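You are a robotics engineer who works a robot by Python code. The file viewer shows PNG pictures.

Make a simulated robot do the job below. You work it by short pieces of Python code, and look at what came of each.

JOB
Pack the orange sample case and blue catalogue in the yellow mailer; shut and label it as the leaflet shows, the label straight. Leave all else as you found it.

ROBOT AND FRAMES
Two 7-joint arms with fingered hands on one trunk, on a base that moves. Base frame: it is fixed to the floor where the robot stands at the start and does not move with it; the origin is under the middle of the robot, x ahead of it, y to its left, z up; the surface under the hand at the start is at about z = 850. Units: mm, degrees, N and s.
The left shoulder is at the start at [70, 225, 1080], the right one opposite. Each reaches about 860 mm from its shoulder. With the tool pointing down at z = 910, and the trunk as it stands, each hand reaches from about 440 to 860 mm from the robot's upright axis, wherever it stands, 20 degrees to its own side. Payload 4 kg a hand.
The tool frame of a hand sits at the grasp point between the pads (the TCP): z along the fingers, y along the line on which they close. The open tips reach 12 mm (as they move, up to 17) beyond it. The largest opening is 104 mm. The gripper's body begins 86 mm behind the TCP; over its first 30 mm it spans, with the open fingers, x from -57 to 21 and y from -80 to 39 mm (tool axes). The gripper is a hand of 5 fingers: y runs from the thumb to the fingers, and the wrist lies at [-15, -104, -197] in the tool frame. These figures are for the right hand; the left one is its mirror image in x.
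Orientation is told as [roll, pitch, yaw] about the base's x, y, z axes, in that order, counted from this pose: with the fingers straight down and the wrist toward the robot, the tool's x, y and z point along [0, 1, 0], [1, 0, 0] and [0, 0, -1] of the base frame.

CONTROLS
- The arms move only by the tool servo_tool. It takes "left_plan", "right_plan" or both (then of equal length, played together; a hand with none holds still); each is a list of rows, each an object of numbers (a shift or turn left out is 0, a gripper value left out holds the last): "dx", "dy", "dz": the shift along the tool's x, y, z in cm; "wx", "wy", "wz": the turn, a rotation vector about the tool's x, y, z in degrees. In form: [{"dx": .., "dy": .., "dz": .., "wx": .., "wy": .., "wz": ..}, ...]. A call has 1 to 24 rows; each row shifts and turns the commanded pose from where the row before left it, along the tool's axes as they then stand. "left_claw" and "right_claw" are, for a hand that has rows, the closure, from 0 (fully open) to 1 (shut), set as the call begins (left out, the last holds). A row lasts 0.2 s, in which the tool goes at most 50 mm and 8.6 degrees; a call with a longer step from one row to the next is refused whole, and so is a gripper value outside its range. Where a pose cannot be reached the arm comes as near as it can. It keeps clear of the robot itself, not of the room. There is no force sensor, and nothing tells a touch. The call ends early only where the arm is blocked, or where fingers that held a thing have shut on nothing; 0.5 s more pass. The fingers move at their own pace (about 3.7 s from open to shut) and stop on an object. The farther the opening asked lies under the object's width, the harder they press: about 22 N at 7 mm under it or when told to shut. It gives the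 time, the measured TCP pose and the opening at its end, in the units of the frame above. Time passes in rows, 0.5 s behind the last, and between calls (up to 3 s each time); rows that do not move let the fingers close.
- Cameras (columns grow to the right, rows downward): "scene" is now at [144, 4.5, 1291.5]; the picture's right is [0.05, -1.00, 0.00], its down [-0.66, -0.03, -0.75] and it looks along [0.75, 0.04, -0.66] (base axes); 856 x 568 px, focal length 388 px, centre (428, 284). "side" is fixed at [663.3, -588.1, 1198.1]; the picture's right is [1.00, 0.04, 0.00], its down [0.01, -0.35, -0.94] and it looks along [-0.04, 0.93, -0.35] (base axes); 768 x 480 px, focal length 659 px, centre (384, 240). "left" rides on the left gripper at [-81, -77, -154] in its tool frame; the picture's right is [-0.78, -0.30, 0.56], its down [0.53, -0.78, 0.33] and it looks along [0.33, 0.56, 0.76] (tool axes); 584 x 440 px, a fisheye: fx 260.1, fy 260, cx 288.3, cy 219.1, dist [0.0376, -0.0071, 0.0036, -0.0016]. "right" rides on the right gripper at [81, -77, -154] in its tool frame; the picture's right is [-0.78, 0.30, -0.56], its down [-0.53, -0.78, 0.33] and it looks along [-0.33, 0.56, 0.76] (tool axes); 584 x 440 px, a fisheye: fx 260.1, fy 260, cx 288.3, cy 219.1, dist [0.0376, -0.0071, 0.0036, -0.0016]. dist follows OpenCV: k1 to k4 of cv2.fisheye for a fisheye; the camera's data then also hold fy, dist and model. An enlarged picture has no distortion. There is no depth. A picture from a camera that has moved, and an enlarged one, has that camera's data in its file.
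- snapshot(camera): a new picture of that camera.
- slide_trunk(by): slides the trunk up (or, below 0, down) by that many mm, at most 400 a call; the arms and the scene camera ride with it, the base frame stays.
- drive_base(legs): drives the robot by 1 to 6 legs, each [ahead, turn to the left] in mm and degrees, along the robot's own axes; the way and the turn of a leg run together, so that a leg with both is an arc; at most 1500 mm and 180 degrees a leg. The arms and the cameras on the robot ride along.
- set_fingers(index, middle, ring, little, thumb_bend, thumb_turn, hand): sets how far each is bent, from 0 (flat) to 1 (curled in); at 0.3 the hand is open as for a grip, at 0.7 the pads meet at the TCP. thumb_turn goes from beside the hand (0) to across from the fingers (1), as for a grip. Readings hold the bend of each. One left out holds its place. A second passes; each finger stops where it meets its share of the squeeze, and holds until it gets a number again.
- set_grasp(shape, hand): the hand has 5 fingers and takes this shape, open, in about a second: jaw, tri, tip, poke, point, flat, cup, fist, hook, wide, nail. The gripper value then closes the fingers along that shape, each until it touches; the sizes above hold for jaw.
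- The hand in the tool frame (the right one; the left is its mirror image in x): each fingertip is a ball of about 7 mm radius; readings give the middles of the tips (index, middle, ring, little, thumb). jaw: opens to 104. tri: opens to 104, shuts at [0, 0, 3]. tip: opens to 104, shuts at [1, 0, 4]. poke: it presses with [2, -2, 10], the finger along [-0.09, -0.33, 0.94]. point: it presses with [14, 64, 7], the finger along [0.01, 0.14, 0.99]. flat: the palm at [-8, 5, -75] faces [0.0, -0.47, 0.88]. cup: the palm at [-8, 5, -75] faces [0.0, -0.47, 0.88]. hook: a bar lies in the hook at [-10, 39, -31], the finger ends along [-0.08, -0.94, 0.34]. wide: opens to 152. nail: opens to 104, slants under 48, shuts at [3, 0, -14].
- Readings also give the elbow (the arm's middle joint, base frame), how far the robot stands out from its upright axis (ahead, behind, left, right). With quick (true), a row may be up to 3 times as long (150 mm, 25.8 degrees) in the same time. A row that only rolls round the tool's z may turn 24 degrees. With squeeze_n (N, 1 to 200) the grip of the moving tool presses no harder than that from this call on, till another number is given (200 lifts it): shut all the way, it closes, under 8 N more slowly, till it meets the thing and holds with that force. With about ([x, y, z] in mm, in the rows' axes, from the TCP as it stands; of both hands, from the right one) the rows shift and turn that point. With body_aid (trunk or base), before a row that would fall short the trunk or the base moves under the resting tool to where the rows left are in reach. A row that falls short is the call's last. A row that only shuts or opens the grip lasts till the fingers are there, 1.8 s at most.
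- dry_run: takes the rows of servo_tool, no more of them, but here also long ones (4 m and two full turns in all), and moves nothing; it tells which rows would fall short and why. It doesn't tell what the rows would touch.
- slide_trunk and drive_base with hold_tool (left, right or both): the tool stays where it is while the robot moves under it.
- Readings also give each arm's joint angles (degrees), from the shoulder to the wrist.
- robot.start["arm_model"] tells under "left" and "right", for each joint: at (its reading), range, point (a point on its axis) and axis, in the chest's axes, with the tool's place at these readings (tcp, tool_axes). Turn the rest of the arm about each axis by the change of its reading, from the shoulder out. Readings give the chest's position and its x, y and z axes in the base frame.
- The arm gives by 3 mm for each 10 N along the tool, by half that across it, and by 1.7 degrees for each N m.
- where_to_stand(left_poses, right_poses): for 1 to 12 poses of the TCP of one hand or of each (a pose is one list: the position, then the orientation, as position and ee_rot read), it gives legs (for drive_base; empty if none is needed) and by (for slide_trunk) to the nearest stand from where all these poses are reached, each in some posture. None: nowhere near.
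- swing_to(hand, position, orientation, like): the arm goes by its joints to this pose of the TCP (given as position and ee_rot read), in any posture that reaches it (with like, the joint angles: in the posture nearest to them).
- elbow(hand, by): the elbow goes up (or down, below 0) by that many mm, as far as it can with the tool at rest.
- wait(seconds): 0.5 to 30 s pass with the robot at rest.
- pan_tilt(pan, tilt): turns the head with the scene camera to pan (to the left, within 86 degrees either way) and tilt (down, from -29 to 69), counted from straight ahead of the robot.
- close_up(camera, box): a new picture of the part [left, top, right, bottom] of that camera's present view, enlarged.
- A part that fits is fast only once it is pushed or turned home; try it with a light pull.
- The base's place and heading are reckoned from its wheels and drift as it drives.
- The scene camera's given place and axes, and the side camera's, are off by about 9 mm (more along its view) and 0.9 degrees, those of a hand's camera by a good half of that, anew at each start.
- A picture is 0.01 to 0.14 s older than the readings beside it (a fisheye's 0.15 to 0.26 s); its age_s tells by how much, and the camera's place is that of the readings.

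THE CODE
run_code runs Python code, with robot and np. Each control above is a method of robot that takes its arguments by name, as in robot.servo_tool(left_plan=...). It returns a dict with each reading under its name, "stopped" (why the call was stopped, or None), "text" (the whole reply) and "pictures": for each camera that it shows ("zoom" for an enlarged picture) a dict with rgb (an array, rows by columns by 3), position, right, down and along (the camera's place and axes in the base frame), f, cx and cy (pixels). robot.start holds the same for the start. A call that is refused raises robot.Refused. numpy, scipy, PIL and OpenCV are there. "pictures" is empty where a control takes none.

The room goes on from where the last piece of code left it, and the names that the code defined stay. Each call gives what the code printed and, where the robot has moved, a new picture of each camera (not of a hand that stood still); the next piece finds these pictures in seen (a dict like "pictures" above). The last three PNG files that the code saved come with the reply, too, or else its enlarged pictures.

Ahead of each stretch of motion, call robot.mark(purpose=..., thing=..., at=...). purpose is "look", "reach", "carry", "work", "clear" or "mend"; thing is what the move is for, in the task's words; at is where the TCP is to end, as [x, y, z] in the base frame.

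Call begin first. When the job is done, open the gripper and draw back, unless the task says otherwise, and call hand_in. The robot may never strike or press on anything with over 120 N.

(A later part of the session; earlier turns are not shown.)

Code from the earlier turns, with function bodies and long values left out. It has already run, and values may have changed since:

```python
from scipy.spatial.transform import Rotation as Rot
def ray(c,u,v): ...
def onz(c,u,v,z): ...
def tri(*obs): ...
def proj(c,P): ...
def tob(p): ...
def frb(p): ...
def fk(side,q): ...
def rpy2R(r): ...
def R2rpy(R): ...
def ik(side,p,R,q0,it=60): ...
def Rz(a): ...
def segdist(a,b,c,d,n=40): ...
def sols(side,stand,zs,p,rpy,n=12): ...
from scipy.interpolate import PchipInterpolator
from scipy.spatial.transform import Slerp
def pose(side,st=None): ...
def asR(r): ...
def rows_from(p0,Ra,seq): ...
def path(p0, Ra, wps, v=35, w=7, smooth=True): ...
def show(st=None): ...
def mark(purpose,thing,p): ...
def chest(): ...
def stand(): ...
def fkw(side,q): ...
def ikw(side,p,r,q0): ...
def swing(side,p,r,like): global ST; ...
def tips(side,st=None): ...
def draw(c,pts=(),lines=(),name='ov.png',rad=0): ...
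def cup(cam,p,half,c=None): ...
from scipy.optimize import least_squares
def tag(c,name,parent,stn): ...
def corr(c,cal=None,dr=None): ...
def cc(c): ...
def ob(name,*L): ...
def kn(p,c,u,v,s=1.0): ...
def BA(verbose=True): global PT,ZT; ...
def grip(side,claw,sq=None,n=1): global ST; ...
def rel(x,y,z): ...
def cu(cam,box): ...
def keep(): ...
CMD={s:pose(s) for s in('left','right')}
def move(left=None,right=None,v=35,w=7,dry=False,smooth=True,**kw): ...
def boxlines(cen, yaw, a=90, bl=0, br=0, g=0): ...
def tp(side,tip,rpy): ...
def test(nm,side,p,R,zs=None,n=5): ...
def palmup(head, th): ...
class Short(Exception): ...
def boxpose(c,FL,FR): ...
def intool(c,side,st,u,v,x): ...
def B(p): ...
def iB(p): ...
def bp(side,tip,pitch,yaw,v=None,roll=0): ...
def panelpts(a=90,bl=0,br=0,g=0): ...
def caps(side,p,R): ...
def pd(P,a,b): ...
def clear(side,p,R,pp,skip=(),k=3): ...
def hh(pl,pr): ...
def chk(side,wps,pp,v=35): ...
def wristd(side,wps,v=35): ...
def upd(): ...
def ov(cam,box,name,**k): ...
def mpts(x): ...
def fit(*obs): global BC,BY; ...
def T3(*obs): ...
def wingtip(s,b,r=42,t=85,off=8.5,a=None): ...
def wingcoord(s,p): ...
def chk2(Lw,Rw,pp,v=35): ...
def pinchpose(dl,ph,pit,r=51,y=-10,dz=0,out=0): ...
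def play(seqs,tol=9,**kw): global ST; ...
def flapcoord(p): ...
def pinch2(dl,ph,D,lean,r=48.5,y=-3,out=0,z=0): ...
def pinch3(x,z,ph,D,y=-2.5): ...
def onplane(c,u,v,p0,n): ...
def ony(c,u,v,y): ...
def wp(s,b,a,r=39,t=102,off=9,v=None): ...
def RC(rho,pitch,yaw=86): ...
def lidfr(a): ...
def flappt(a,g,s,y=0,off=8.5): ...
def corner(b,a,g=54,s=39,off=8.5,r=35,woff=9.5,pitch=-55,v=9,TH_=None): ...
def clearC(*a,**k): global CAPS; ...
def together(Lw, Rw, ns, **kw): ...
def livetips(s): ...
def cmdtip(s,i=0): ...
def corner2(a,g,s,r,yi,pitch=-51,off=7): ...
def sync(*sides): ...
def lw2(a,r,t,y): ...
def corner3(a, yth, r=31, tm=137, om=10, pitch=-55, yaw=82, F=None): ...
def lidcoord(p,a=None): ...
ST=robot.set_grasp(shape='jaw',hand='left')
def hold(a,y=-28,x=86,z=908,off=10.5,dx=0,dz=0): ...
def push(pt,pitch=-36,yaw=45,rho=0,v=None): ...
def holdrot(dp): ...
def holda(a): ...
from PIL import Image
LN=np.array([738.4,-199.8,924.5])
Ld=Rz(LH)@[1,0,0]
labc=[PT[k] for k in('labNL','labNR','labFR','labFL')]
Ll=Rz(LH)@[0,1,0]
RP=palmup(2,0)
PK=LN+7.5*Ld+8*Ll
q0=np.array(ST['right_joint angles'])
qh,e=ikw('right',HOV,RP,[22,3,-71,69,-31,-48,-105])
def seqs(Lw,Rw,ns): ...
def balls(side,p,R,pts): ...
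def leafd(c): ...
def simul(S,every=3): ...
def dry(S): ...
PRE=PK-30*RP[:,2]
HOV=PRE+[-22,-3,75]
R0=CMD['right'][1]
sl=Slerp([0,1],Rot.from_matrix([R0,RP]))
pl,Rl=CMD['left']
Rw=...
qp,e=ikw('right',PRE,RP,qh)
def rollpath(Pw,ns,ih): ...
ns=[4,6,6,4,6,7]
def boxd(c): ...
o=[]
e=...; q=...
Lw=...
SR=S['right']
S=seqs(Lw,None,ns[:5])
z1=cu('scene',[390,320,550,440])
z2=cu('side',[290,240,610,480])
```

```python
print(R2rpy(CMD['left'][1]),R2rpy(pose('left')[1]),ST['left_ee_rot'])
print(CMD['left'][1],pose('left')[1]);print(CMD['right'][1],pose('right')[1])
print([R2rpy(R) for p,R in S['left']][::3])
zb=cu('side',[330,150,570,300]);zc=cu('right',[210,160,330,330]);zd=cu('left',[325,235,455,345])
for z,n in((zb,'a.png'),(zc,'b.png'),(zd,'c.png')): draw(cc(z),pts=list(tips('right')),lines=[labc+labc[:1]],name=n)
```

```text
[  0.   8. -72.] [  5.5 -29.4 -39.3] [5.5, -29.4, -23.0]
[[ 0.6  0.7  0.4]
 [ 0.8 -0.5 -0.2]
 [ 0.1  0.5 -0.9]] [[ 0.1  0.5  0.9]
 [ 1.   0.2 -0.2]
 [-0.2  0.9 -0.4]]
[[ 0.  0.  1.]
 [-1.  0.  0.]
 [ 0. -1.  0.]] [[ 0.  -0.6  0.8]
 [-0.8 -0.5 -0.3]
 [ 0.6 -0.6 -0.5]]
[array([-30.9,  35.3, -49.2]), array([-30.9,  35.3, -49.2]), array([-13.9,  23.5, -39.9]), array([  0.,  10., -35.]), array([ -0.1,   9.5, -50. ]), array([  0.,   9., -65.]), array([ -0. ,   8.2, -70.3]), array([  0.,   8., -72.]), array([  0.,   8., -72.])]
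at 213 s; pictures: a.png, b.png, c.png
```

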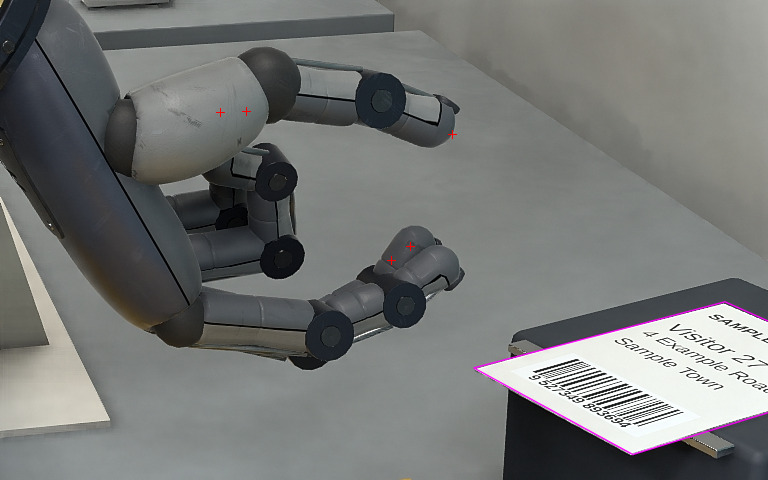

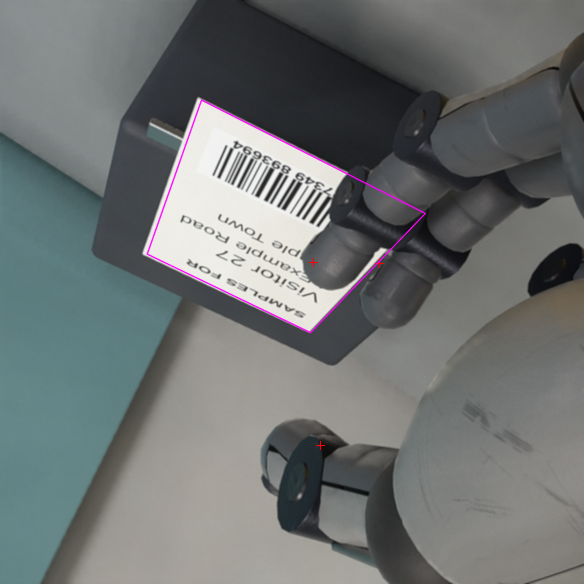

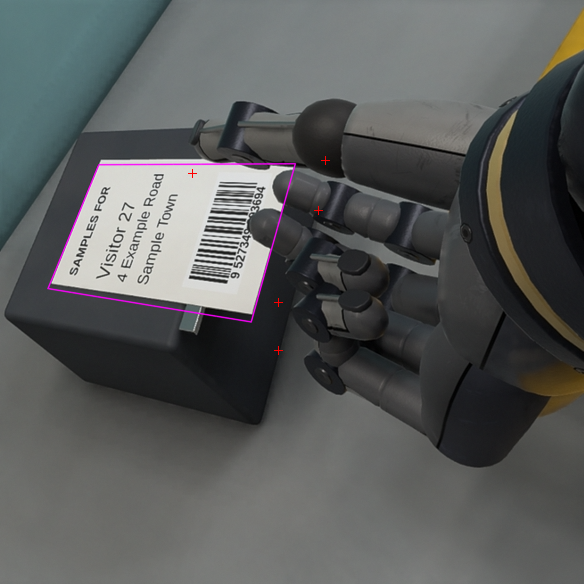

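```python
R0=np.array([[0,1,0],[1,0,0],[0,0,-1.]])
import types
mine={'S','q0','sl','z','stn','s','w','p','R','e','o','q','f','LN','LH','Ld','Ll','RP','PK','PRE','HOV','am','pl','Rl','Rr','pr','dry','seqs','balls','SR','za','zb','zc','zd','z1','z2','z3','Bs','ns','n','a','s2','s3','pts','zz','nm','qh','qp','boxd','leafd','simul','labc'}
def names(c): 
    r=set(c.co_names)
    for k in c.co_consts:
        if isinstance(k,types.CodeType): r|=names(k)
    return r
for k,v in list(globals().items()):
    if isinstance(v,types.FunctionType) and v.__globals__ is globals():
        x=names(v.__code__)&mine
        if x: print(k,x)
for s_ in('left','right'): print(np.degrees(Rot.from_matrix(CMD[s_][1]@pose(s_)[1].T).as_rotvec()),pose(s_)[0]-CMD[s_][0])
zb=cu('side',[330,150,570,300]);zc=cu('right',[210,160,330,330]);zd=cu('scene',[340,240,460,340])
for z,n in((zb,'a.png'),(zc,'b.png'),(zd,'c.png')): draw(cc(z),pts=list(tips('right')),lines=[labc+labc[:1]],name=n)
```

```text
pinch3 {'LN'}
simul {'leafd', 'balls'}
rollpath {'q0', 'RP', 'qh'}
[-0.1  0.1  0.3] [-0.4 -0.  -0.1]
[ 0.3 -0.3 -0.2] [0.9 1.6 0. ]
at 213 s; pictures: a.png, b.png, c.png
```

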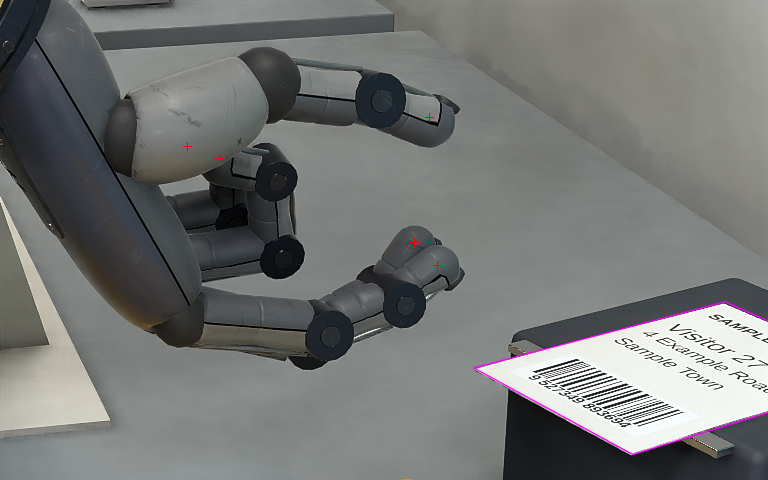

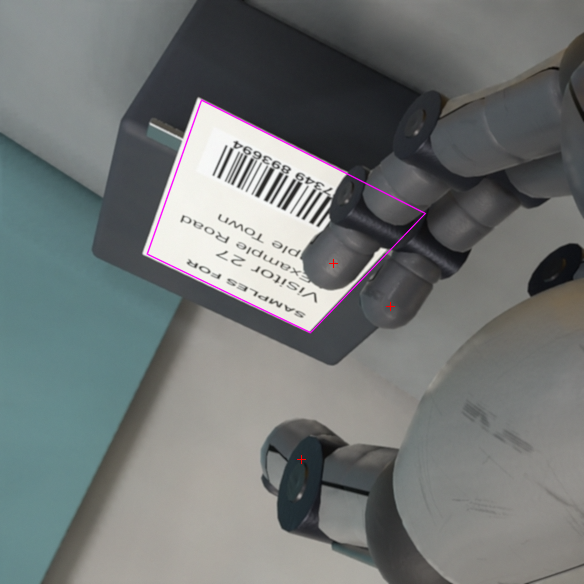

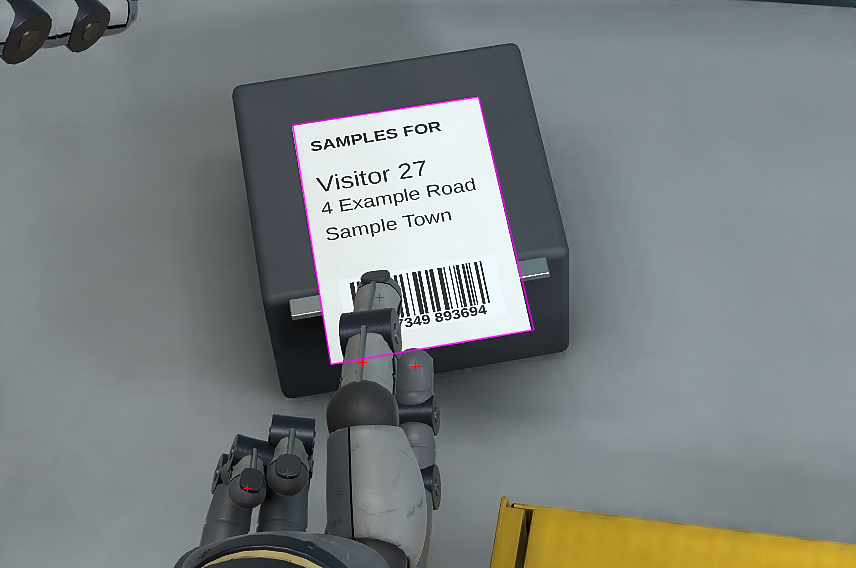

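```python
PK=LN+6*Ld+7*Ll;PK[2]=925.5
mark('reach','label',PK)
together(None,[([709,-192.5,952],RP),([720,-192,929],RP),(PK,RP)],[5,3,4])
T=tips('right');print((T-LN)@np.array([Ld,Ll,[0,0,1]]).T)
zb=cu('side',[400,200,620,340]);zc=cu('right',[170,170,340,360]);zd=cu('scene',[340,240,460,340])
for z,n in((zb,'a.png'),(zc,'b.png'),(zd,'c.png')): draw(cc(z),pts=list(tips('right')),lines=[labc+labc[:1]],name=n)
```

```text
left [ 636.5  -99.7 1164.8] [  5.5 -29.4 -39.3] open 102.6 elbow [ 331.3  252.2 1415.7] q [  88.8   76.9 -122.   131.9  -20.   -23.1   91.3]
right [ 743.2 -188.6  922.5] [  46.1   89.6 -131.7] open 29.3 elbow [ 434.7 -431.5 1174.6] q [ 36.8 -11.3 -89.7  45.9 -19.1 -57.3 -81.4]
t 216.2 stopped None chest [ 174.6 -292.2 1430.8]
[[  9.7  -0.3 -24.4]
 [ 14.   17.2 -23.1]
 [-39.8  47.1   4.9]
 [-43.2  60.2   5.9]
 [ 10.7   8.5  20.2]]
at 216 s; pictures: scene, right, side, a.png, b.png, c.png
```

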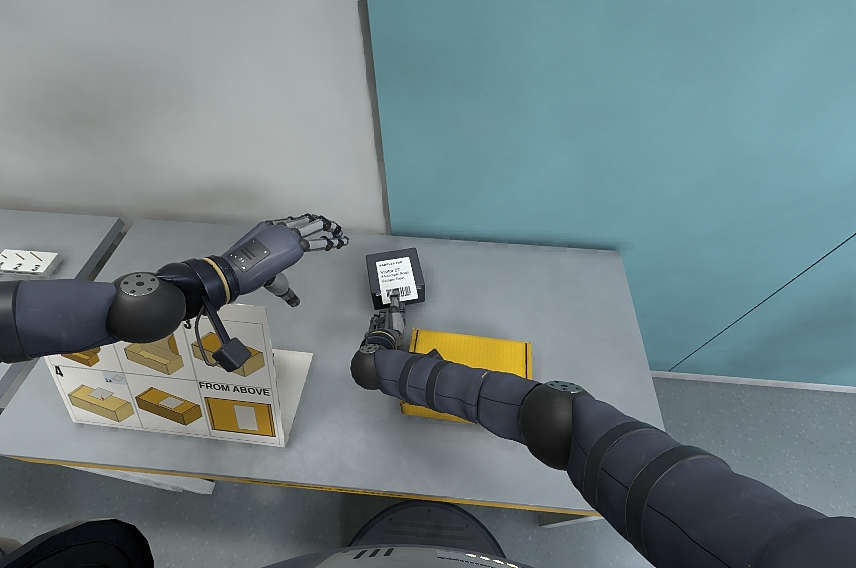

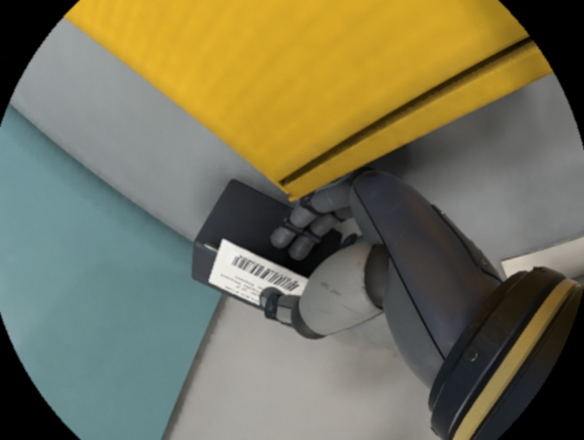

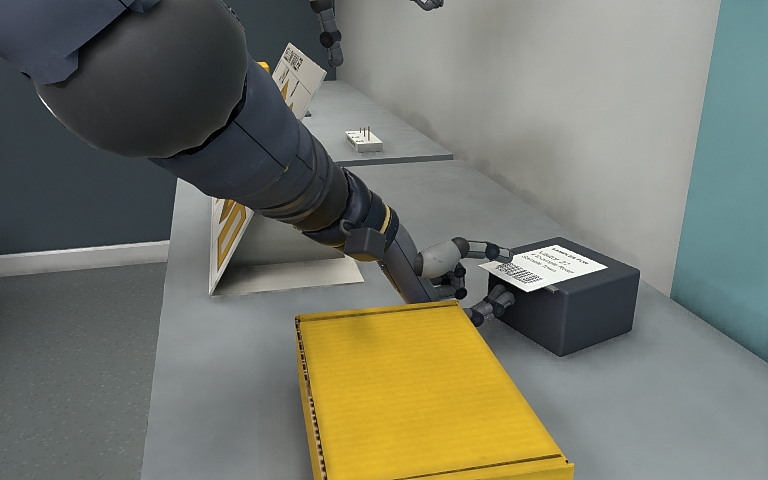

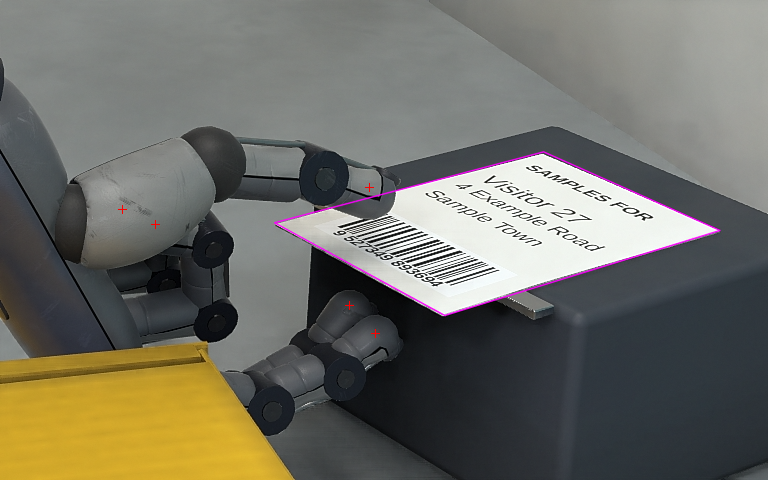

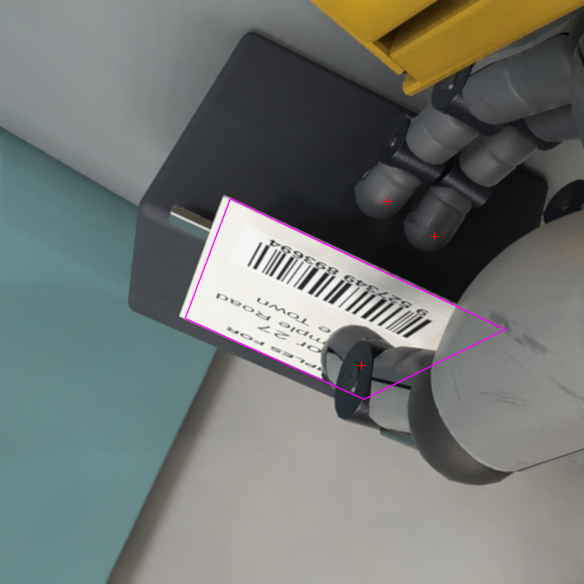

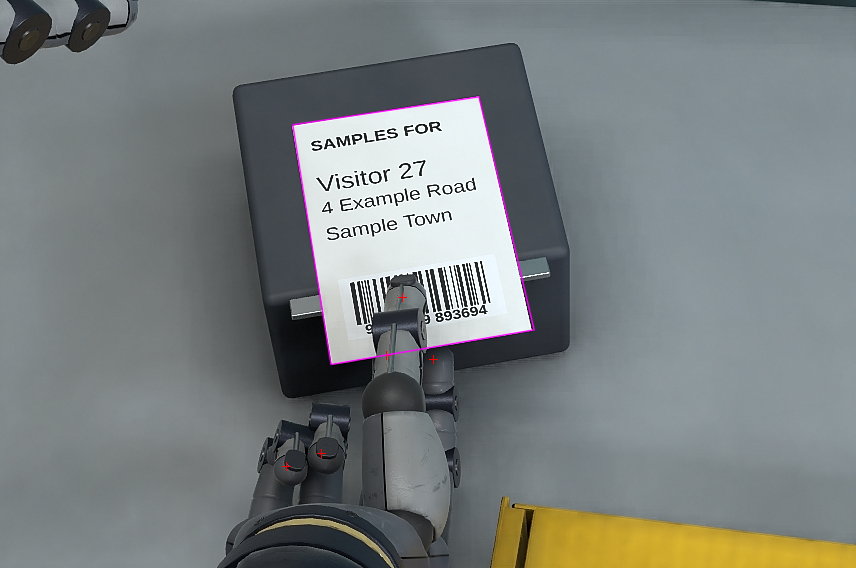

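```python
PK2=PK+[0,0,2.8]
mark('reach','label',PK2)
play({'right':[(PK+[0,0,1.4],RP)]+[(PK2,RP)]*6},right_claw=1.0,squeeze_n=10)
print(ST['right_bend'],ST['right_fingertips'])
T=tips('right');print((T-LN)@np.array([Ld,Ll,[0,0,1]]).T)
zb=cu('side',[400,200,620,340]);zc=cu('right',[170,170,340,360]);zd=cu('scene',[340,240,460,340])
for z,n in((zb,'a.png'),(zc,'b.png'),(zd,'c.png')): draw(cc(z),lines=[labc+labc[:1]],name=n)
```

```text
left [ 636.6  -99.7 1164.8] [  5.5 -29.4 -39.3] open 102.6 elbow [ 331.3  252.2 1415.7] q [  88.8   76.9 -122.   131.9  -20.   -23.1   91.3]
right [ 744.  -189.1  924.6] [  39.5   89.5 -138.1] open 0.1 elbow [ 439.1 -435.5 1175.8] q [ 36.9 -10.9 -89.5  47.1 -18.8 -57.9 -82. ]
t 218.1 stopped None chest [ 174.6 -292.2 1430.9]
[0.7, 0.71, 0.97, 0.98, 0.69, 1.0] [[9.0, 2.7, 3.9], [-8.6, 3.2, 4.4], [-25.2, -6.3, -57.9], [-36.0, -7.1, -64.9], [0.4, -7.9, 2.9]]
[[ 10.   -1.   -2.6]
 [ 14.6  16.   -3.2]
 [-42.   46.8   6.6]
 [-46.2  59.    7.4]
 [ 11.1   7.7   8. ]]
at 218 s; pictures: scene, right, side, a.png, b.png, c.png
```

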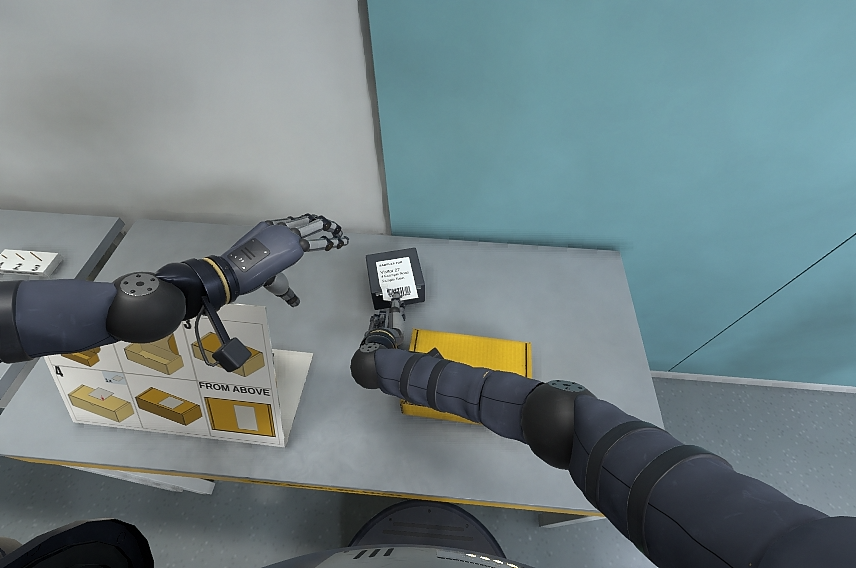

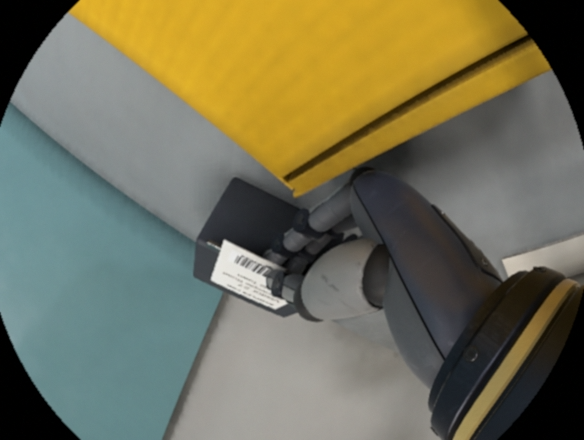

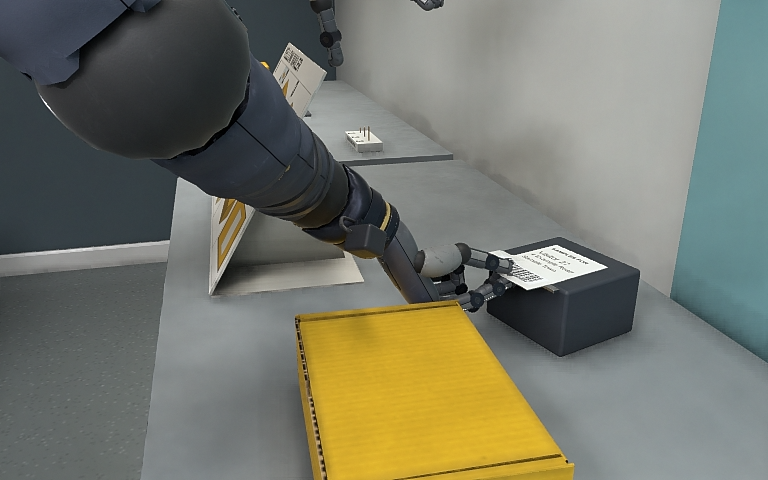

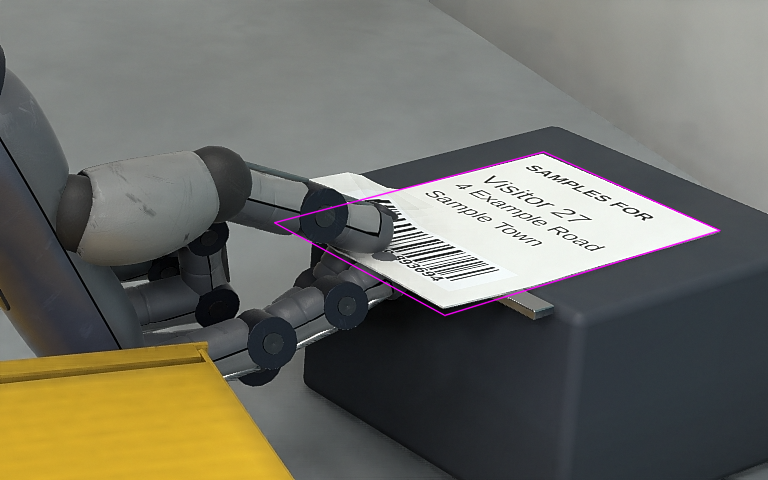

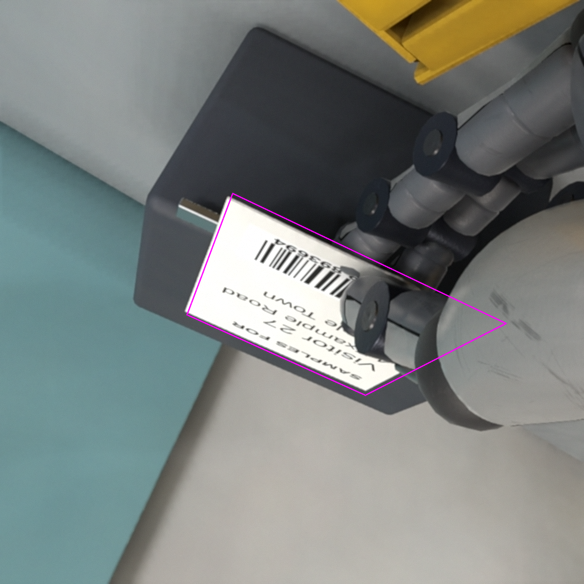

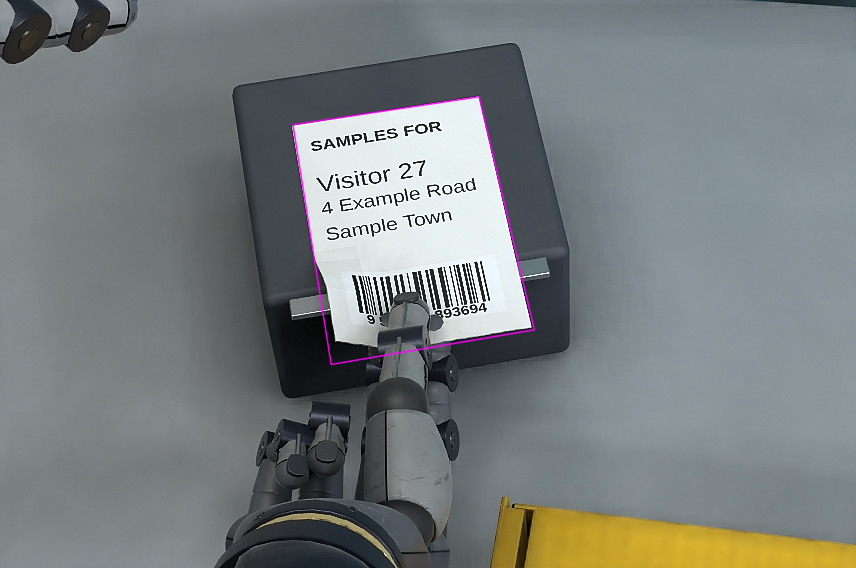

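```python
zb=cu('side',[460,225,590,305]);zc=cu('left',[335,250,425,330]);zd=cu('scene',[368,268,432,316])
for z,n in((zb,'a.png'),(zc,'b.png'),(zd,'c.png')): Image.fromarray(z['rgb']).save(n)
print(ST['text'][:700])
```

```text
t: 218.1
left_position: [639.0, 83.0, 1164.8]
left_ee_rot: [5.5, -29.4, -23.0]
left_opening: 102.6
left_shape: jaw
left_bend: [0.31, 0.3, 0.3, 0.3, 0.3, 0.97]
left_fingertips: [[-5.6, 58.2, 3.7], [11.1, 58.7, 4.0], [27.0, 58.9, 0.5], [43.0, 56.6, -18.6], [0.0, -59.5, 2.5]]
left_joint angles: [88.8, 76.9, -122.0, 131.9, -20.0, -23.1, 91.3]
left_elbow: [247.2, 335.1, 1415.7]
right_position: [767.2, 27.3, 924.6]
right_ee_rot: [39.5, 89.5, -121.8]
right_opening: 0.1
right_shape: tri
right_bend: [0.7, 0.71, 0.97, 0.98, 0.69, 1.0]
right_fingertips: [[9.0, 2.7, 3.9], [-8.6, 3.2, 4.4], [-25.2, -6.3, -57.9], [-36.0, -7.1, -64.9], [0.4, -7.9, 2.9]]
right_joint angles: [36.9, -10.9, -89.5, 47.1, -18.8,
at 218 s; pictures: a.png, b.png, c.png
```

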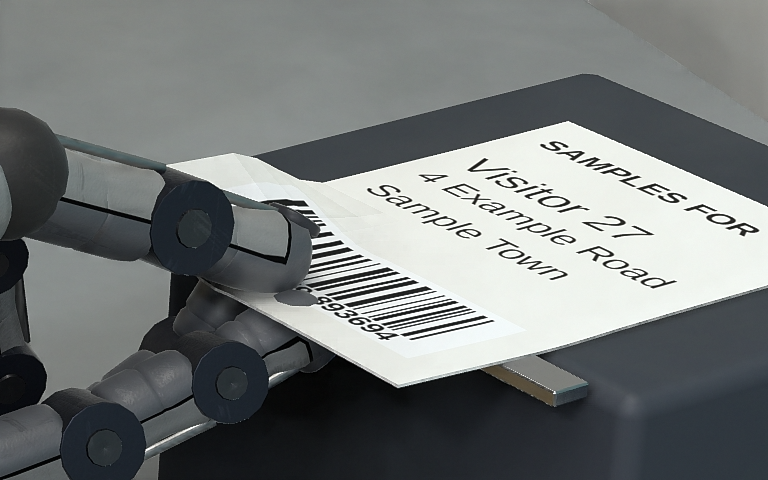

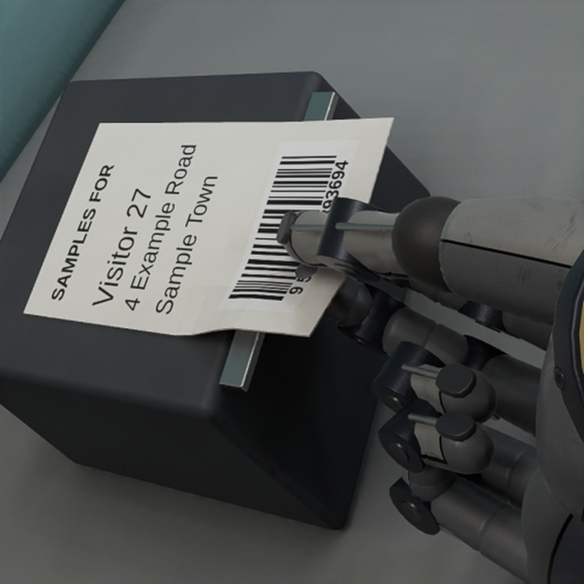

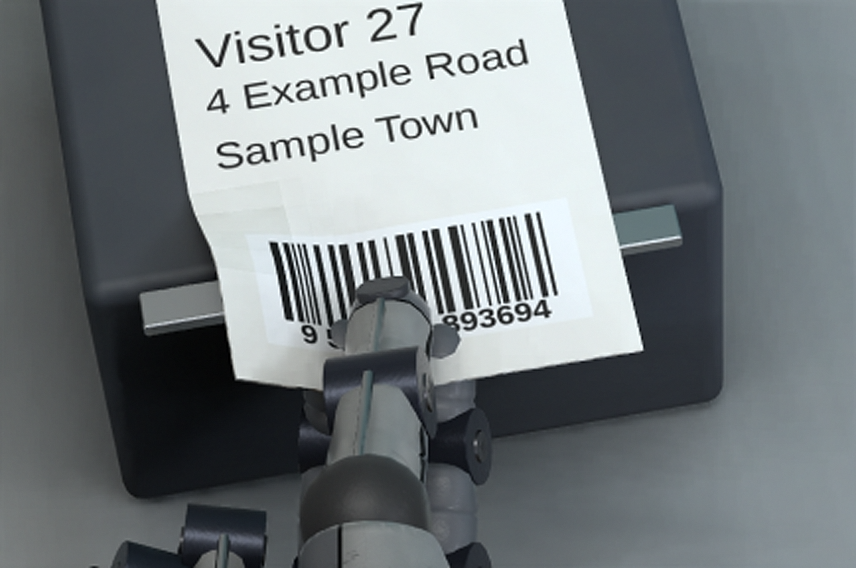

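```python
def tiltL(th,R=RP,ax=Ll): return Rot.from_rotvec(np.radians(th)*np.asarray(ax)).as_matrix()@R
print(tiltL(20)[:,2])
UP=np.array([0,0,1.])
W=[(PK2+14*UP+1.5*Ld,tiltL(9)),(PK2+34*UP+7*Ld,tiltL(17))]
mark('work','label',W[-1][0])
together(None,W,[4,4])
print(ST['right_bend'],ST['right_fingertips'])
zb=cu('side',[420,175,630,310]);zc=cu('left',[325,235,435,335]);zd=cu('scene',[350,240,450,320])
for z,n in((zb,'a.png'),(zc,'b.png'),(zd,'c.png')): draw(cc(z),lines=[labc+labc[:1]],name=n)
```

```text
[ 0.9  0.  -0.3]
left [ 636.4  -99.6 1165. ] [  5.5 -29.4 -39.3] open 102.6 elbow [ 331.3  252.2 1415.7] q [  88.6   76.9 -121.9  131.9  -20.2  -23.1   91.4]
right [ 748.5 -187.8  958. ] [  13.7   72.5 -163.9] open 0.1 elbow [ 470.2 -444.7 1199.3] q [  44.7   -9.1  -85.    56.8    8.2  -68.5 -102.7]
t 220.1 stopped None chest [ 173.9 -293.9 1430.3]
[0.71, 0.71, 1.0, 1.0, 0.69, 1.0] [[8.2, 2.4, 4.0], [-8.6, 3.2, 4.4], [-25.1, -5.6, -65.3], [-36.8, -4.1, -71.3], [0.4, -7.9, 2.9]]
at 220 s; pictures: scene, right, side, a.png, b.png, c.png
```

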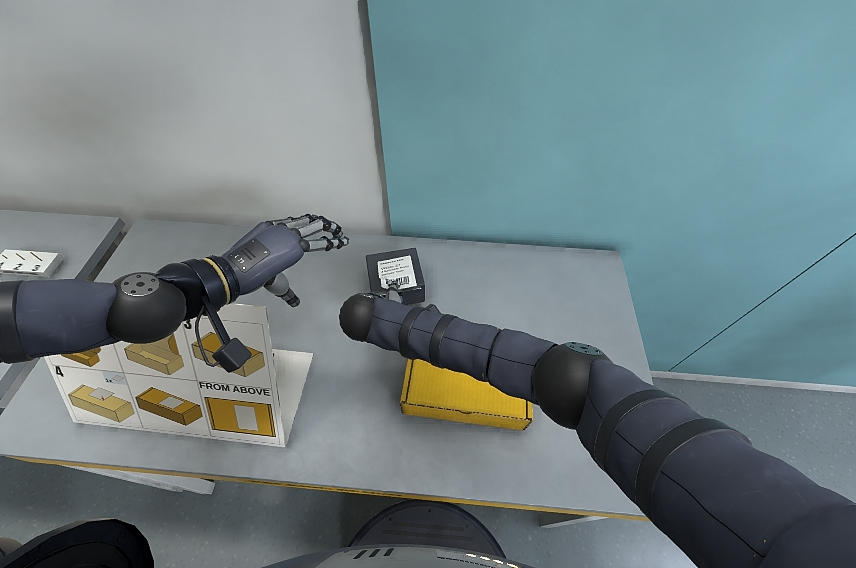

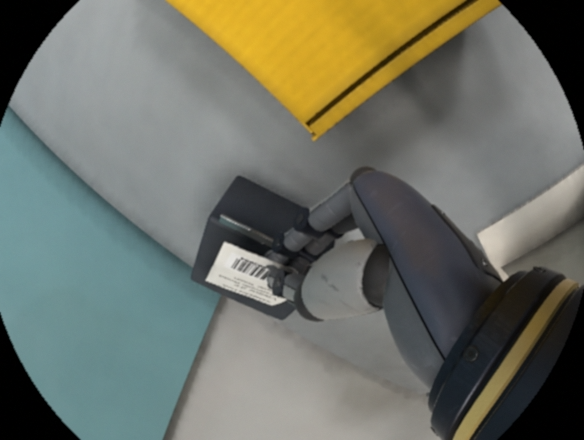

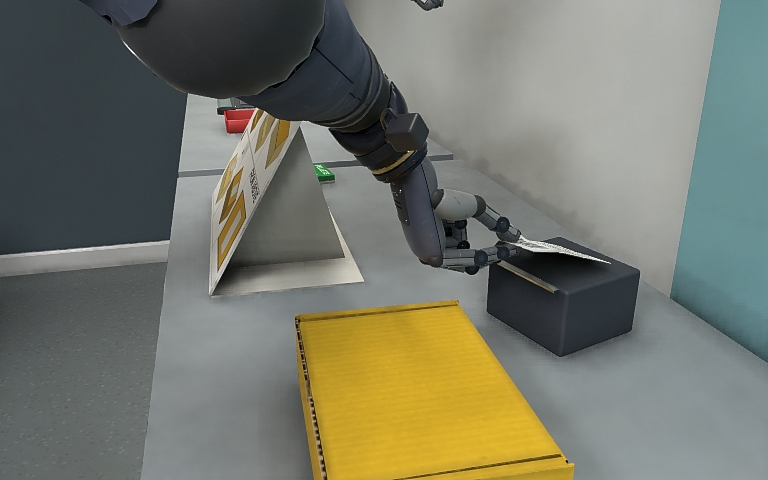

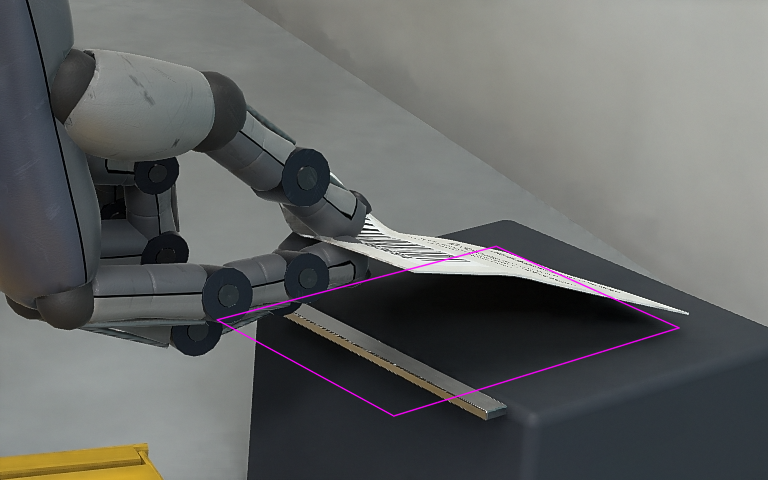

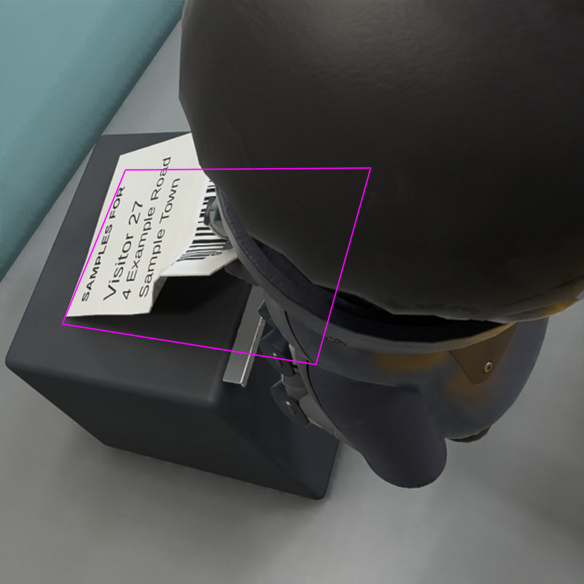

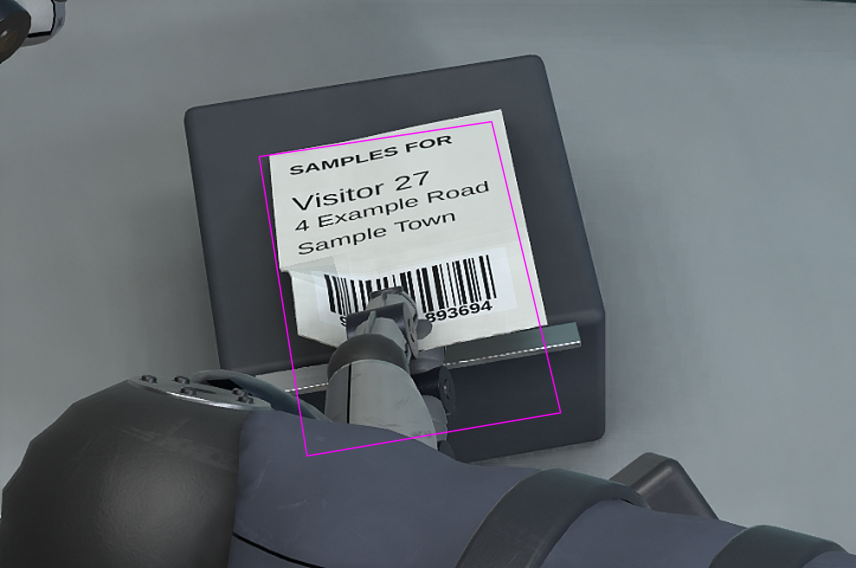

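```python
pc,Rc_=CMD['right']
W=[(pc+[-1,0,20],tiltL(17)),(pc+[-32,-26,46],Rz(-4)@tiltL(17))]
mark('carry','label',B([-50,-13,957]))
together(None,W,[3,4])
print(ST['right_bend'],ST['right_fingertips'])
zb=cu('side',[400,145,630,295]);zc=cu('right',[170,190,340,350]);zd=cu('scene',[350,240,460,325])
for z,n in((zb,'a.png'),(zc,'b.png'),(zd,'c.png')): Image.fromarray(z['rgb']).save(n)
```

```text
left [ 636.2 -100.1 1165. ] [  5.5 -29.4 -39.3] open 102.6 elbow [ 331.3  252.2 1415.7] q [  88.6   76.9 -121.9  131.8  -20.3  -23.1   91.4]
right [ 716.6 -212.9 1006.3] [  14.2   72.5 -167.6] open 0.1 elbow [ 489.3 -480.8 1207.9] q [ 47.4  -2.6 -86.9  74.9  11.2 -82.7 -96.7]
t 221.9 stopped None chest [ 173.7 -294.4 1430.3]
[0.71, 0.71, 1.0, 1.0, 0.69, 1.0] [[8.2, 2.4, 4.0], [-8.6, 3.2, 4.4], [-25.1, -5.6, -65.3], [-36.8, -4.1, -71.3], [0.4, -7.9, 2.9]]
at 222 s; pictures: scene, right, side, a.png, b.png, c.png
```

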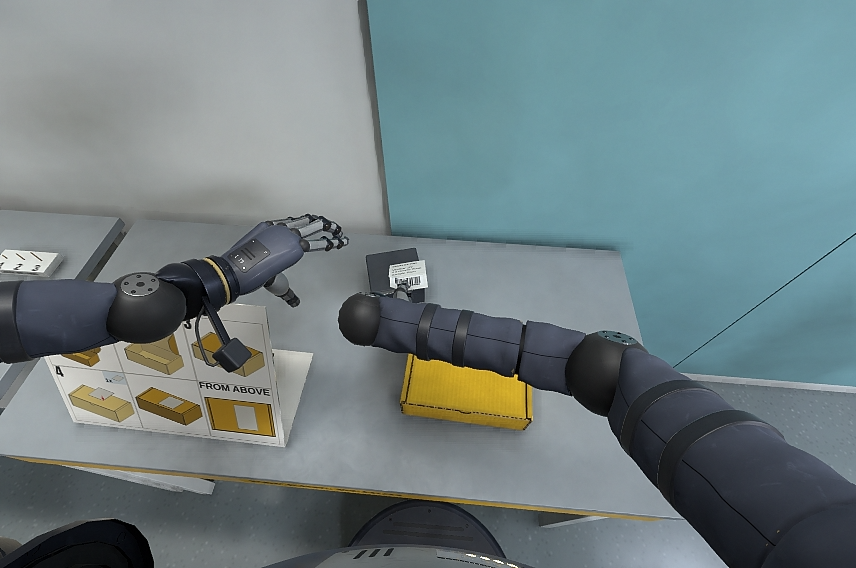

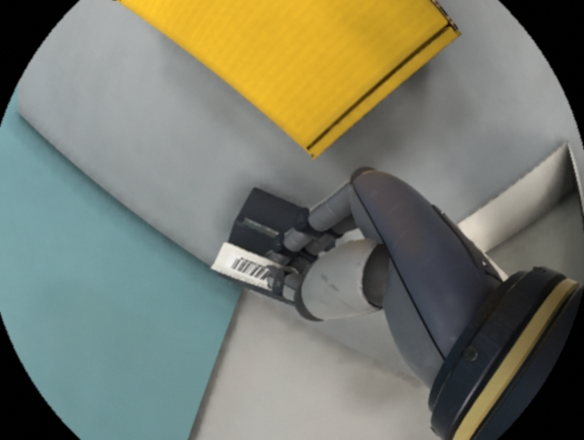

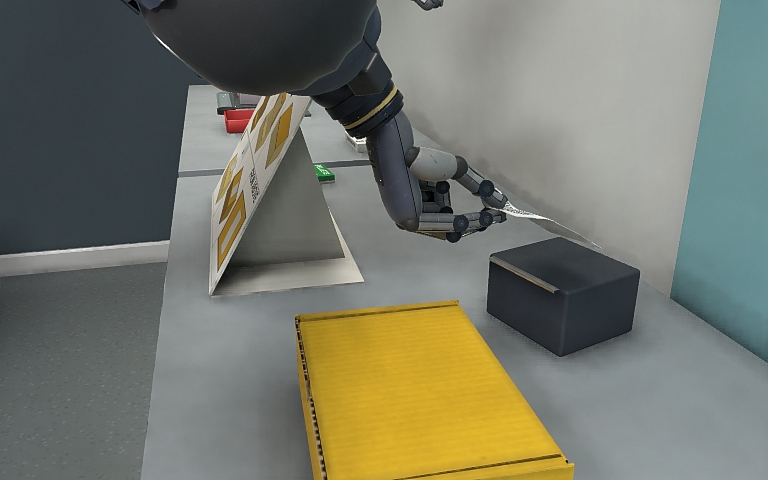

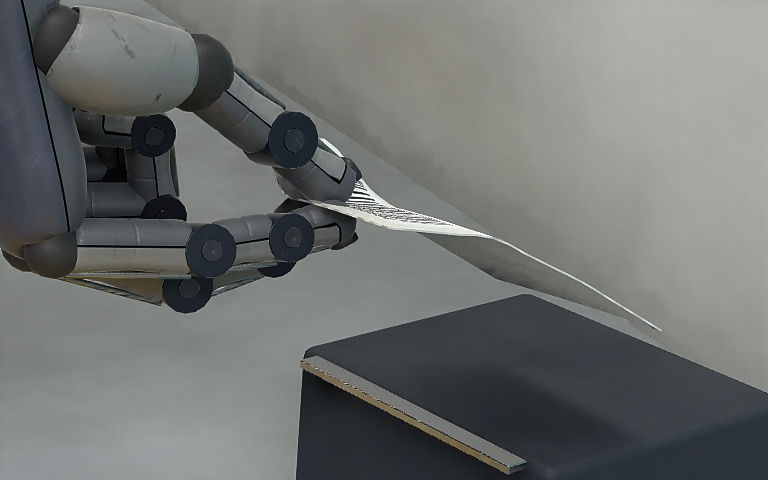

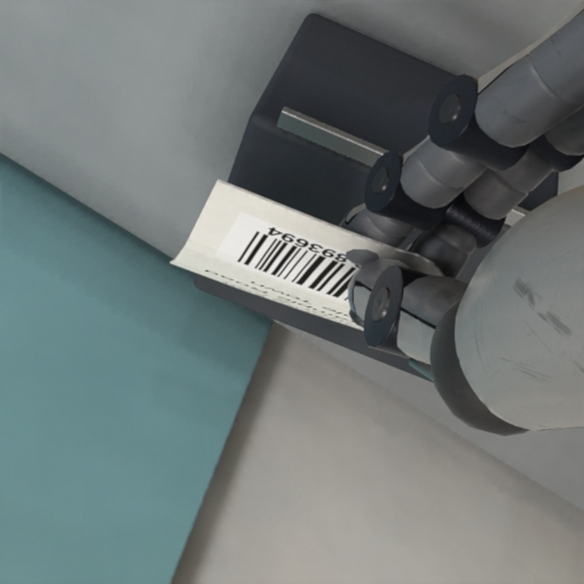

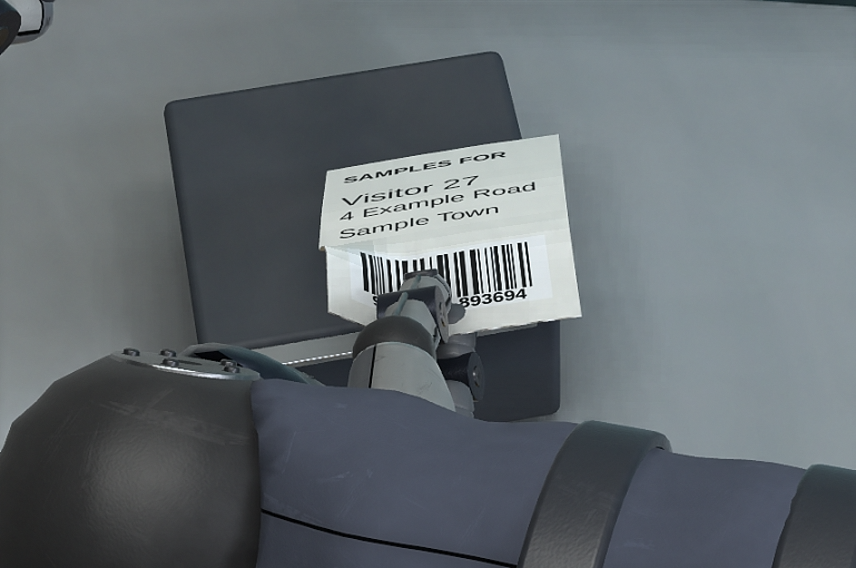

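```python
print('FR',T3((zd,558,135),(zb,661,330)))
print('NR',T3((zd,581,317),(zb,388,228),(zc,217,180)))
print('NL',T3((zd,329,313),(zb,319,139)))
print('ML',T3((zd,319,247),(zb,495,279)))
o_,d_=ray(cc(zd),327,171);o_=tob(o_);d_=tob(d_)
ln=[o_+d_*(zz-o_[2])/d_[2] for zz in(920,930,940,950,960,970)];print(ln)
ze=cu('side',[480,180,620,268]);draw(cc(ze),pts=ln,name='a.png')
zf=cu('left',[320,215,440,335]);draw(cc(zf),pts=ln,name='b.png')
```

```text
FR (array([ 820.6, -244.1,  965.7]), [0.1, 0.1])
NR (array([ 719.2, -260.3, 1013. ]), [1.4, 0.4, 1.6])
NL (array([ 722.7, -188.2, 1013.4]), [7.6, 7.6])
ML (array([ 792.6, -172.6,  953.3]), [11.8, 11.8])
[array([ 834. , -163.4,  920. ]), array([ 826.6, -165.2,  930. ]), array([ 819.1, -166.9,  940. ]), array([ 811.6, -168.7,  950. ]), array([ 804.2, -170.4,  960. ]), array([ 796.7, -172.2,  970. ])]
at 222 s; pictures: a.png, b.png
```

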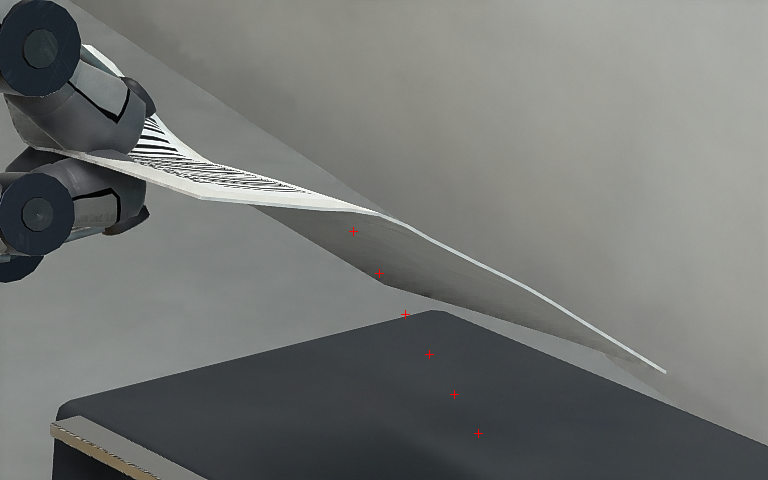

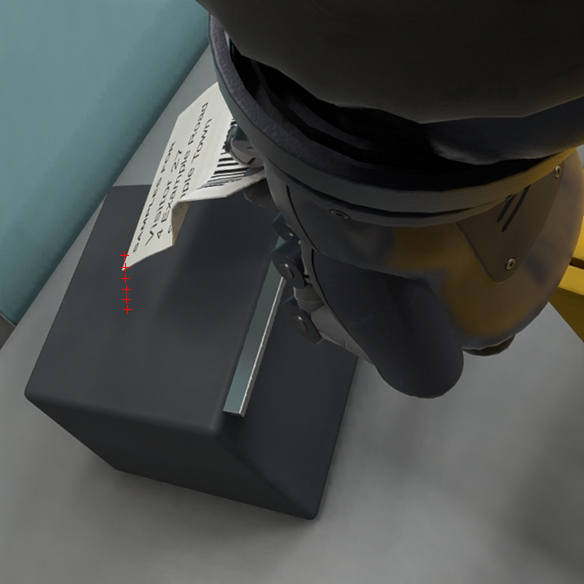

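```python
FLp=T3((zd,327,171),(ze,385,285));print(FLp)
pm,Rm=pose('right');LABT={k:Rm.T@(np.array(v)-pm) for k,v in dict(FL=FLp[0],FR=[820.6,-244.1,965.7],NR=[719.2,-260.3,1013.]).items()};print(LABT)
g1=cu('scene',[190,372,295,446]);g2=cu('scene',[50,355,210,440]);g3=cu('scene',[110,325,280,400])
for z,n in((g1,'a.png'),(g2,'b.png'),(g3,'c.png')): Image.fromarray(z['rgb']).save(n)
```

```text
(array([ 806.1, -169.9,  957.2]), [0.1, 0.1])
{'FL': array([-48.3,  17.8,  98.1]), 'FR': array([ 26. ,  10.2, 112.6]), 'NR': array([47.7, -4.1,  2.5])}
at 222 s; pictures: a.png, b.png, c.png
```

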